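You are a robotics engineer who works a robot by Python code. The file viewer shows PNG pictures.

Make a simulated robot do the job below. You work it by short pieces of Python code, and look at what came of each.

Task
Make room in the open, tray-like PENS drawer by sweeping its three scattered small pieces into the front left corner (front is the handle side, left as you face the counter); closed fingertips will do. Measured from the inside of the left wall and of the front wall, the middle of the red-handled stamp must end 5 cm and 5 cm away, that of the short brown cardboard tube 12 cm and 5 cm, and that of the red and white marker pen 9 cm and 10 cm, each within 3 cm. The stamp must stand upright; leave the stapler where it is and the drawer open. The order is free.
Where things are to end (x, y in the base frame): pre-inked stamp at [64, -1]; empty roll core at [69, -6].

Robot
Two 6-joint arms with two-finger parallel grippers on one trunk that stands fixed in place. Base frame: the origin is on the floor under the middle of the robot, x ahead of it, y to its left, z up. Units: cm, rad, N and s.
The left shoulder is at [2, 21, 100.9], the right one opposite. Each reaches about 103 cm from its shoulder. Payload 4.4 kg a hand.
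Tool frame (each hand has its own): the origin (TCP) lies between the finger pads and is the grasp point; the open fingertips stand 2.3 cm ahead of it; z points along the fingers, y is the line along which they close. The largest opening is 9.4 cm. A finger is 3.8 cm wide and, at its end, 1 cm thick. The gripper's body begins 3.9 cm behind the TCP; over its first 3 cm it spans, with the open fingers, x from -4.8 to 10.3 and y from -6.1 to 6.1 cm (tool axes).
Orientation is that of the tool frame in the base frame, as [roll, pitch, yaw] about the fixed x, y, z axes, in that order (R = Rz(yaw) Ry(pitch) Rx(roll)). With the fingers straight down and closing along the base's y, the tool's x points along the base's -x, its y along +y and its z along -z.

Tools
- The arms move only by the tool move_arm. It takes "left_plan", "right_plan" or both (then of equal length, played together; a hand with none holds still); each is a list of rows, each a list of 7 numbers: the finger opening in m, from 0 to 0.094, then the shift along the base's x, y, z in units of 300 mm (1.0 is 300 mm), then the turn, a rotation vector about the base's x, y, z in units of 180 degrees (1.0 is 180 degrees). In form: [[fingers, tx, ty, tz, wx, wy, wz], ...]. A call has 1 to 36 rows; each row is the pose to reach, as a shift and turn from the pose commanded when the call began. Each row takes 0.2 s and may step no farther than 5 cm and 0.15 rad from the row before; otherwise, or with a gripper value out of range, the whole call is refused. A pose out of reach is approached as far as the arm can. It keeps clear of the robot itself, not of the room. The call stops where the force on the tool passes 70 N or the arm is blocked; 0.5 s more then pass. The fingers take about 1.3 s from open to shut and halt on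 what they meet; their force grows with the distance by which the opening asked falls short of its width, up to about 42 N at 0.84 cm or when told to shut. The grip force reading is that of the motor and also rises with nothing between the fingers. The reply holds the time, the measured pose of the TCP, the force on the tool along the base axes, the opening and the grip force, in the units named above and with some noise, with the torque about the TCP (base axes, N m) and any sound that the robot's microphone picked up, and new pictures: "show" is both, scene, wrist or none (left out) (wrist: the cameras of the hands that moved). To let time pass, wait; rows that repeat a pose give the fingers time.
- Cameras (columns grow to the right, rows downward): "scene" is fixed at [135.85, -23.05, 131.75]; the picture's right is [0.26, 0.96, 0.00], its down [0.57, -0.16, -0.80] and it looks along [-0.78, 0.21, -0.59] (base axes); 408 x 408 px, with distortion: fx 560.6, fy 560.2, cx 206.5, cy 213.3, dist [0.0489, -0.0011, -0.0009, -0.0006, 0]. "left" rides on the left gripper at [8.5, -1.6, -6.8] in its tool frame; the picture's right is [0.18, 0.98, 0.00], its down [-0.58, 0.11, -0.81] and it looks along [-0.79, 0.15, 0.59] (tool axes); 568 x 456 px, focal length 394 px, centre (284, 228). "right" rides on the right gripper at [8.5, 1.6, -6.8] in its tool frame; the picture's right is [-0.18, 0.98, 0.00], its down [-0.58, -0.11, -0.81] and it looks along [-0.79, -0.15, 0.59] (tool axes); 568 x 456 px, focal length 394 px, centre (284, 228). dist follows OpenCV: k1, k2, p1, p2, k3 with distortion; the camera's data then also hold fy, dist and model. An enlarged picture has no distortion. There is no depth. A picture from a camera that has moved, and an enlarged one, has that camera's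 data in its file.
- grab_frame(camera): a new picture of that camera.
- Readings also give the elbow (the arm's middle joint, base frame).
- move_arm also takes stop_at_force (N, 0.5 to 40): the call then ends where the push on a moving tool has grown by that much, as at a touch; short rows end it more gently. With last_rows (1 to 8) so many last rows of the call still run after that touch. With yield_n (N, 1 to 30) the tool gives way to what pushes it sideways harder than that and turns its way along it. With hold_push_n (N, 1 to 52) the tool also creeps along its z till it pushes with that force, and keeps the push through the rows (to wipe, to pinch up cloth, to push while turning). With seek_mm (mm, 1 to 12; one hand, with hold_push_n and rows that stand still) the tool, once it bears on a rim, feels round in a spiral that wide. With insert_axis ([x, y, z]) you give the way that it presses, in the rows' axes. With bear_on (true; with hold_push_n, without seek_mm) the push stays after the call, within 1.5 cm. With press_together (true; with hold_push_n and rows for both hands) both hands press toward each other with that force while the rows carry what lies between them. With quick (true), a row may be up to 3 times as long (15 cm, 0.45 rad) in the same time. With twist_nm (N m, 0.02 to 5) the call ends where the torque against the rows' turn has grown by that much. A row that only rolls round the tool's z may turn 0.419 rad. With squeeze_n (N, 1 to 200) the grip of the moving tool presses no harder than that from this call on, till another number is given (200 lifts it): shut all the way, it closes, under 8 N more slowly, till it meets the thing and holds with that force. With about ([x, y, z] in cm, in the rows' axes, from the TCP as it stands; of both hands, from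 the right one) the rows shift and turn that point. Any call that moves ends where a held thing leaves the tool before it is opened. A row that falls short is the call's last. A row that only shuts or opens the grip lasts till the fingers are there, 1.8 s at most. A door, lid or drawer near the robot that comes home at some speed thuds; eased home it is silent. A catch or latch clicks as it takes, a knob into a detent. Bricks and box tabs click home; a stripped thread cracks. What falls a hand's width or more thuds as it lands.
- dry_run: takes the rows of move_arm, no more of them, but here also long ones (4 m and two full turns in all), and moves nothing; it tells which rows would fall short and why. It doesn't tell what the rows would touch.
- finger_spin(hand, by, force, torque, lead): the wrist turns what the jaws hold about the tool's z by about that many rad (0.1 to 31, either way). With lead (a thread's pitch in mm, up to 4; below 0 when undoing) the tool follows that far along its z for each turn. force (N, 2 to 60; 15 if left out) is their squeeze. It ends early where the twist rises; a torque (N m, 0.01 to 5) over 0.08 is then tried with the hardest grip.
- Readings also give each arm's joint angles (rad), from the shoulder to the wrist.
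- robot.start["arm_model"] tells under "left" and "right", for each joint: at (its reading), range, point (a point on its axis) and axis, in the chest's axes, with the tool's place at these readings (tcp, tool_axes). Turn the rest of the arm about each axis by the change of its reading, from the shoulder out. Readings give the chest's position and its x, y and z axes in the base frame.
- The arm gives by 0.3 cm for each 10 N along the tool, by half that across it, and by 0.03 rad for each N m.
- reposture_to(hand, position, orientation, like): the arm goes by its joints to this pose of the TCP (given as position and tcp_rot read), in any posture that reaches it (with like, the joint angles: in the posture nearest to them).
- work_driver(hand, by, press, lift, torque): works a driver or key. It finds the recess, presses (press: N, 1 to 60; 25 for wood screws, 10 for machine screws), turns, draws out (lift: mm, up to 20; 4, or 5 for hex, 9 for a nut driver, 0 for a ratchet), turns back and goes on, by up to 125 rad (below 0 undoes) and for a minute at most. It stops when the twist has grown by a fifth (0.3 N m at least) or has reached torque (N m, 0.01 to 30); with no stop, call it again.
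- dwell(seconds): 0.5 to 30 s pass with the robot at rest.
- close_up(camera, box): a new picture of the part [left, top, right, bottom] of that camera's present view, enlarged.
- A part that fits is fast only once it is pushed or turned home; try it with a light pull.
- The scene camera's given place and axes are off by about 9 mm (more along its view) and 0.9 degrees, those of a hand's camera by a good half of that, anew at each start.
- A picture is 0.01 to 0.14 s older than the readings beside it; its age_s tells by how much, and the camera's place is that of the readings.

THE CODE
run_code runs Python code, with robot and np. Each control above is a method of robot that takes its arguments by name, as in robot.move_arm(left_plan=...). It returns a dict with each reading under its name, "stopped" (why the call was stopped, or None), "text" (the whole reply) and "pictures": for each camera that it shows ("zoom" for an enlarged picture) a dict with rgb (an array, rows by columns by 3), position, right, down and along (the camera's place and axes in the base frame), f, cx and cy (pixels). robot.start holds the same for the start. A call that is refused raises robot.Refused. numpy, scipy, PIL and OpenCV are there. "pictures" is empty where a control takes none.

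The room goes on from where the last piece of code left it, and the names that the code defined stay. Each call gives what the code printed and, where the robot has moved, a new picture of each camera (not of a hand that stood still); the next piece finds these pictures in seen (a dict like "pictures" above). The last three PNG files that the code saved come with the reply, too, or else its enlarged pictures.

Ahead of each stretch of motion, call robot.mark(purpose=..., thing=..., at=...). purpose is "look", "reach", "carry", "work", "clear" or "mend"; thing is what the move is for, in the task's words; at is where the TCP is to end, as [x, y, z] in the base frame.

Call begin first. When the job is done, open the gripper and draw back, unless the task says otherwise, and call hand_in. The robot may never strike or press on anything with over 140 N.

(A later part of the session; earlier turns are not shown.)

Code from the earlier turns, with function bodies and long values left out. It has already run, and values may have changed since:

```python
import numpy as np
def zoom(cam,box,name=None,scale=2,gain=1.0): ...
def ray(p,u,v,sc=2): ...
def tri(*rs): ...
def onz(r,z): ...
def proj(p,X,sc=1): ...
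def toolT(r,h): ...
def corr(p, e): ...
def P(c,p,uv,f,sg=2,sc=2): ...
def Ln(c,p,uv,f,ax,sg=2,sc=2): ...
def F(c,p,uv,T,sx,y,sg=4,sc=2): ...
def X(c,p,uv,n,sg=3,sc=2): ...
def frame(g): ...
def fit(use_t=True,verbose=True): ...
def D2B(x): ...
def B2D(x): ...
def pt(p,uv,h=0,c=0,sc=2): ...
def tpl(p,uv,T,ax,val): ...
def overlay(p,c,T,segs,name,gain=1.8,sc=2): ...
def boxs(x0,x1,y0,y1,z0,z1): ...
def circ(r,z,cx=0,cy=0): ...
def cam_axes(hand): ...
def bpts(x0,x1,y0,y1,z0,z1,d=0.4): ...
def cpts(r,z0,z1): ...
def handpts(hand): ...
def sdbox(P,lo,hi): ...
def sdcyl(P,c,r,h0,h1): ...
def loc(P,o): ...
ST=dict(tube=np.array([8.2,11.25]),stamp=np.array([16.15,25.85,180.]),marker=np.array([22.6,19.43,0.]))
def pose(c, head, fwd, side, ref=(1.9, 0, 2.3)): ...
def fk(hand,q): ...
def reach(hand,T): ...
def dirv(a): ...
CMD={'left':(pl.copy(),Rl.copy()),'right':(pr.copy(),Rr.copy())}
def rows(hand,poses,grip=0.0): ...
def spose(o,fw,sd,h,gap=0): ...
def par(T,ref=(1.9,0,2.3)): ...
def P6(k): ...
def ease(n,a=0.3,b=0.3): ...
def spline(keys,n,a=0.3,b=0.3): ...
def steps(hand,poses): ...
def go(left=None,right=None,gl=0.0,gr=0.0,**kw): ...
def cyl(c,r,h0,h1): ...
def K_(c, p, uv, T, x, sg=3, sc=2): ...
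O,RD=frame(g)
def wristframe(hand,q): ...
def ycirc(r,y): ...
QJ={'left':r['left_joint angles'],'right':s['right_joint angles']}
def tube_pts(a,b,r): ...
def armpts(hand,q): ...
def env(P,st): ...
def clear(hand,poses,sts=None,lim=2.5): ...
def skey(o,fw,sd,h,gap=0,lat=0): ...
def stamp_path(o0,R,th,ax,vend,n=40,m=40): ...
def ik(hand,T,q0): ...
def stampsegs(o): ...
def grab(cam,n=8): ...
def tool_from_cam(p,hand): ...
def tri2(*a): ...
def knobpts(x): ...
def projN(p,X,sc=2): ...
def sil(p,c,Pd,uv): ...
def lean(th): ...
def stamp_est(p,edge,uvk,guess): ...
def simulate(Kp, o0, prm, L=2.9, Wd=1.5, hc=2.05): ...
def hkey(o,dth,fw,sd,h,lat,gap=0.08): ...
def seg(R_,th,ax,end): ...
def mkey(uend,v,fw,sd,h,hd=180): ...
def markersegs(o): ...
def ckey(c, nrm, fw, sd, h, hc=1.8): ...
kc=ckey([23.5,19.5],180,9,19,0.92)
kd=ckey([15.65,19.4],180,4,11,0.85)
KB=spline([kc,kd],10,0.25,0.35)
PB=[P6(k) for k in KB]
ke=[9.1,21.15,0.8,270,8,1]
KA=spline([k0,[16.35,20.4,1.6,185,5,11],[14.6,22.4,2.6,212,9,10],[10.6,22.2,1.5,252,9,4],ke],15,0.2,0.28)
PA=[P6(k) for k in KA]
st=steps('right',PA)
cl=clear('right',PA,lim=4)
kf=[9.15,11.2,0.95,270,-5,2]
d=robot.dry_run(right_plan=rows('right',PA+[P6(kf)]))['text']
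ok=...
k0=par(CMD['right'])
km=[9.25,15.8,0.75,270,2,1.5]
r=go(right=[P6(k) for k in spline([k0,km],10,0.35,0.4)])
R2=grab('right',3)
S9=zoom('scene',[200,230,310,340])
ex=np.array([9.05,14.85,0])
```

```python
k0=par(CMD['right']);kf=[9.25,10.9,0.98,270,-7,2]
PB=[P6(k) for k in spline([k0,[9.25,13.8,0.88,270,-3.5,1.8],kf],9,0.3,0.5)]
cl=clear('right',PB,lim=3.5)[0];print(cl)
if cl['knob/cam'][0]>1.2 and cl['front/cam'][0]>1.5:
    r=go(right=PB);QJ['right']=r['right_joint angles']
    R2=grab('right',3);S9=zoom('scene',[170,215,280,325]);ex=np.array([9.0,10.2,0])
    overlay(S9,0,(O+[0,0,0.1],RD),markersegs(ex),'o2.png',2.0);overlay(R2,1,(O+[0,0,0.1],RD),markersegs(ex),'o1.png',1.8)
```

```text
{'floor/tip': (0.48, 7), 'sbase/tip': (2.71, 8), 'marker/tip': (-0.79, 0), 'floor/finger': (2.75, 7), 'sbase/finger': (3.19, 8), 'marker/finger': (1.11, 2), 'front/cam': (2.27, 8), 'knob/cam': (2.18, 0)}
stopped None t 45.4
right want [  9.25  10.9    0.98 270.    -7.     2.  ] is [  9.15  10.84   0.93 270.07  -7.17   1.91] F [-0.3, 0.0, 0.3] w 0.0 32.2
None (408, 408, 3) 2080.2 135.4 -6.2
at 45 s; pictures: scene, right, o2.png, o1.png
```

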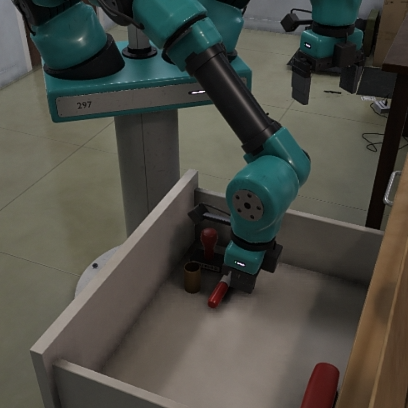

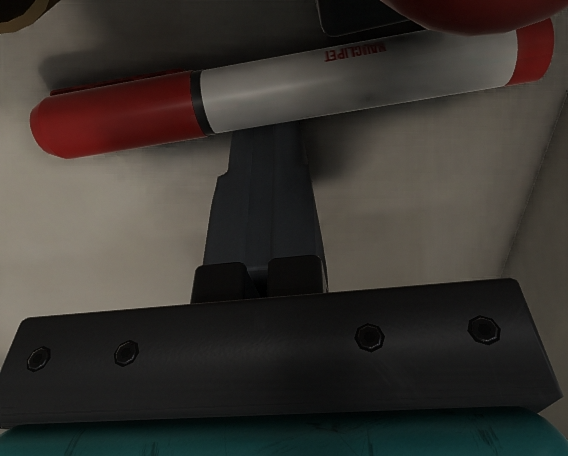

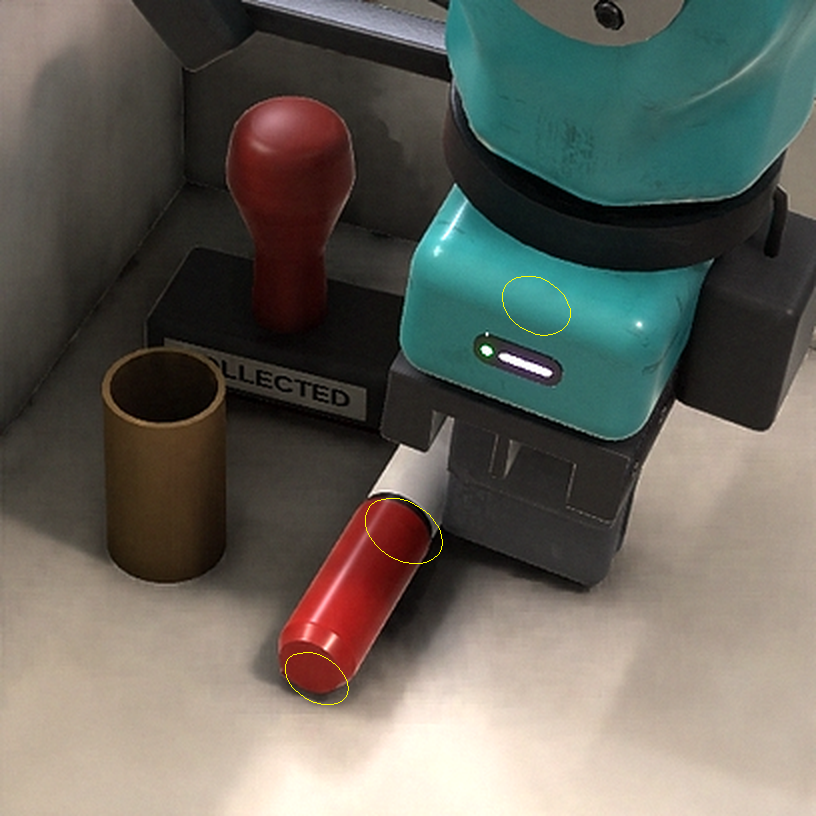

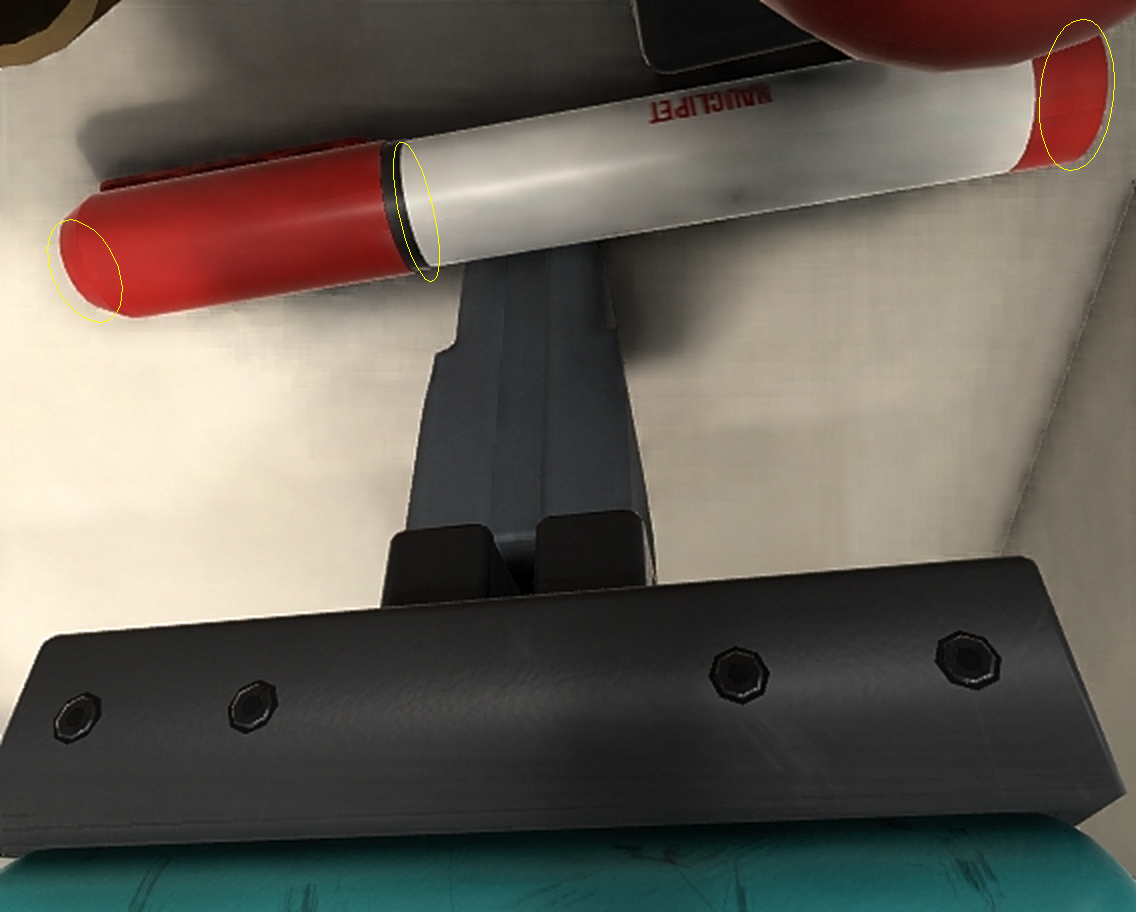

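```python
ST['marker']=np.array([8.9,10.0,0]);k0=par(CMD['right'])
KR=spline([k0,[9.4,12.3,2.0,270,-7,2],[10.2,13,8,268,-5,2],[12,10,18,260,-3,1],[15.5,1,25,247,-1,0],[19,-9,28,235,0,0]],14,0.35,0.35);PR=[P6(k) for k in KR]
cl=clear('right',PR,lim=4)[0];print(steps('right',PR),cl);d=robot.dry_run(right_plan=rows('right',PR))['text'];print(d)
if d.startswith('every') and all(v[0]>1.5 for k,v in cl.items() if not k.startswith(('floor','marker'))):
    robot.mark(purpose='clear',thing='red and white marker pen',at=PR[-1][0].round(1).tolist())
    r=go(right=PR,gr=np.clip((np.arange(14)-4)*0.0125,0,0.094))
    SF=zoom('scene',[170,218,270,318],'sf.png',gain=2.0);SP2=zoom('scene',[285,338,355,408],'sp.png',gain=2.0)
```

```text
(4.07, 0.077, 77.9) {'floor/tip': (0.78, 0), 'sbase/tip': (3.28, 0), 'marker/tip': (0.53, 0), 'floor/finger': (3.05, 0), 'sbase/finger': (3.84, 0), 'marker/finger': (1.81, 0), 'front/cam': (2.85, 0), 'knob/cam': (2.89, 0)}
every row is in reach
stopped None t 48.7
right want [ 19.  -9.  28. 235.   0.  -0.] is [ 18.97  -9.01  28.01 234.79   0.     0.03] F [-0.4, -0.2, 0.8] w 9.37 0.1
sf.png (408, 408, 3) 2289.4 148.8 -19.5
sp.png (408, 408, 3) 3282.6 -457.2 -727.1
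at 49 s; pictures: scene, right, sf.png, sp.png
```

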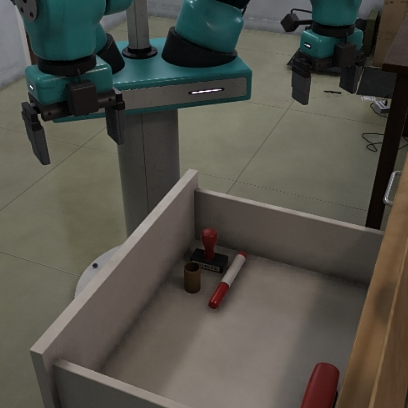

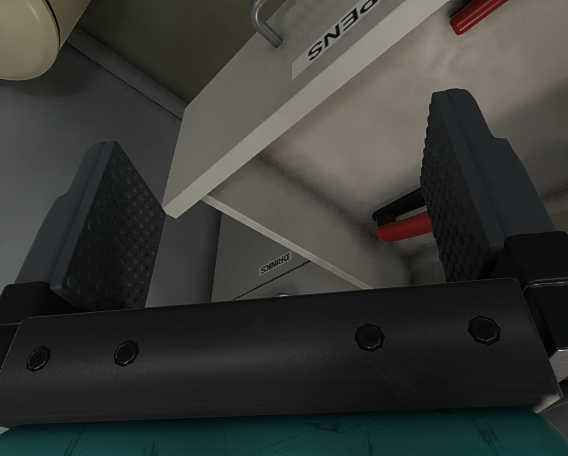

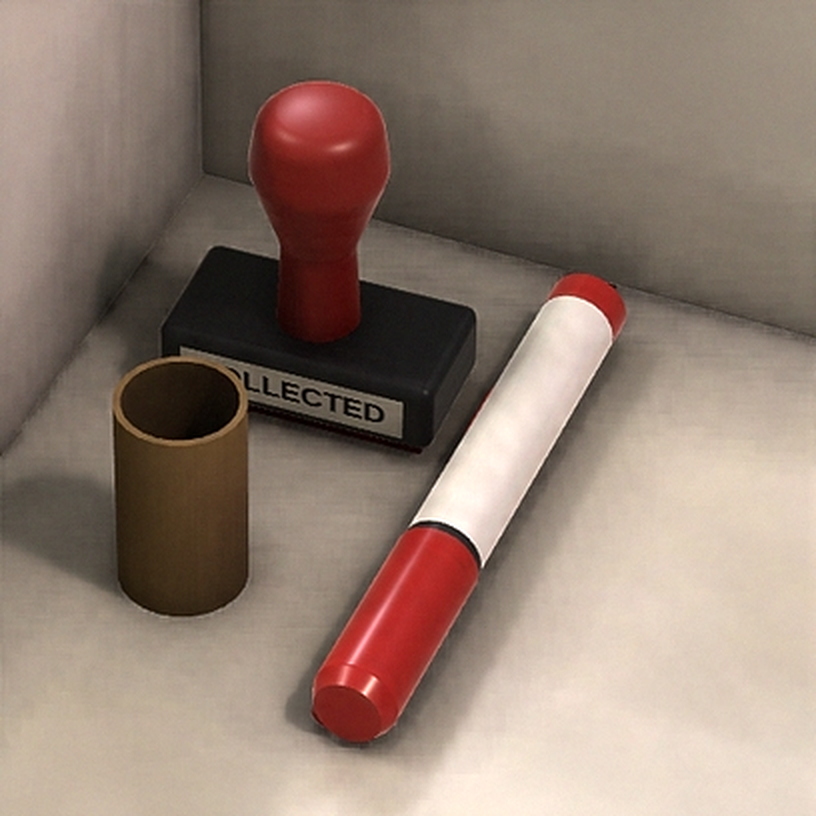

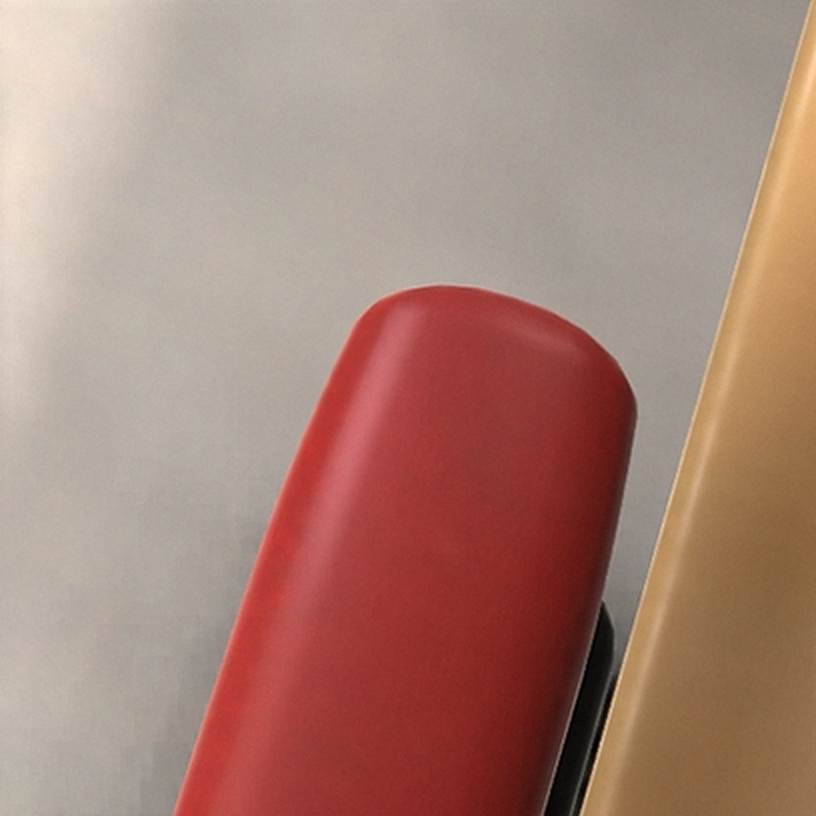

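```python
fin={'stamp':(pt(SF,(319,316),2.05),(5,5)),'tube':(pt(SF,(183,572)),(12,5)),'marker':((pt(SF,(347,713),0.95)+pt(SF,(589,304),0.9))/2,(9,10)),'corner':(pt(SF,(204,174)),(0,0))}
for n,(p,t) in fin.items(): print(n,p[:2].round(1),'off',round(np.linalg.norm(p[:2]-t),1),'base',D2B(p)[:2].round(1))
```

```text
stamp [5.8 5.3] off 0.9 base [64.2 -1.4]
tube [12.2  5. ] off 0.2 base [69.  -5.6]
marker [ 8.7 10. ] off 0.3 base [69.4  0.5]
corner [-0.  0.] off 0.0 base [56.3 -1.9]
at 49 s; pictures: none, as the robot has not moved
```

Request:
hand_in()

```text
Handed in.
```

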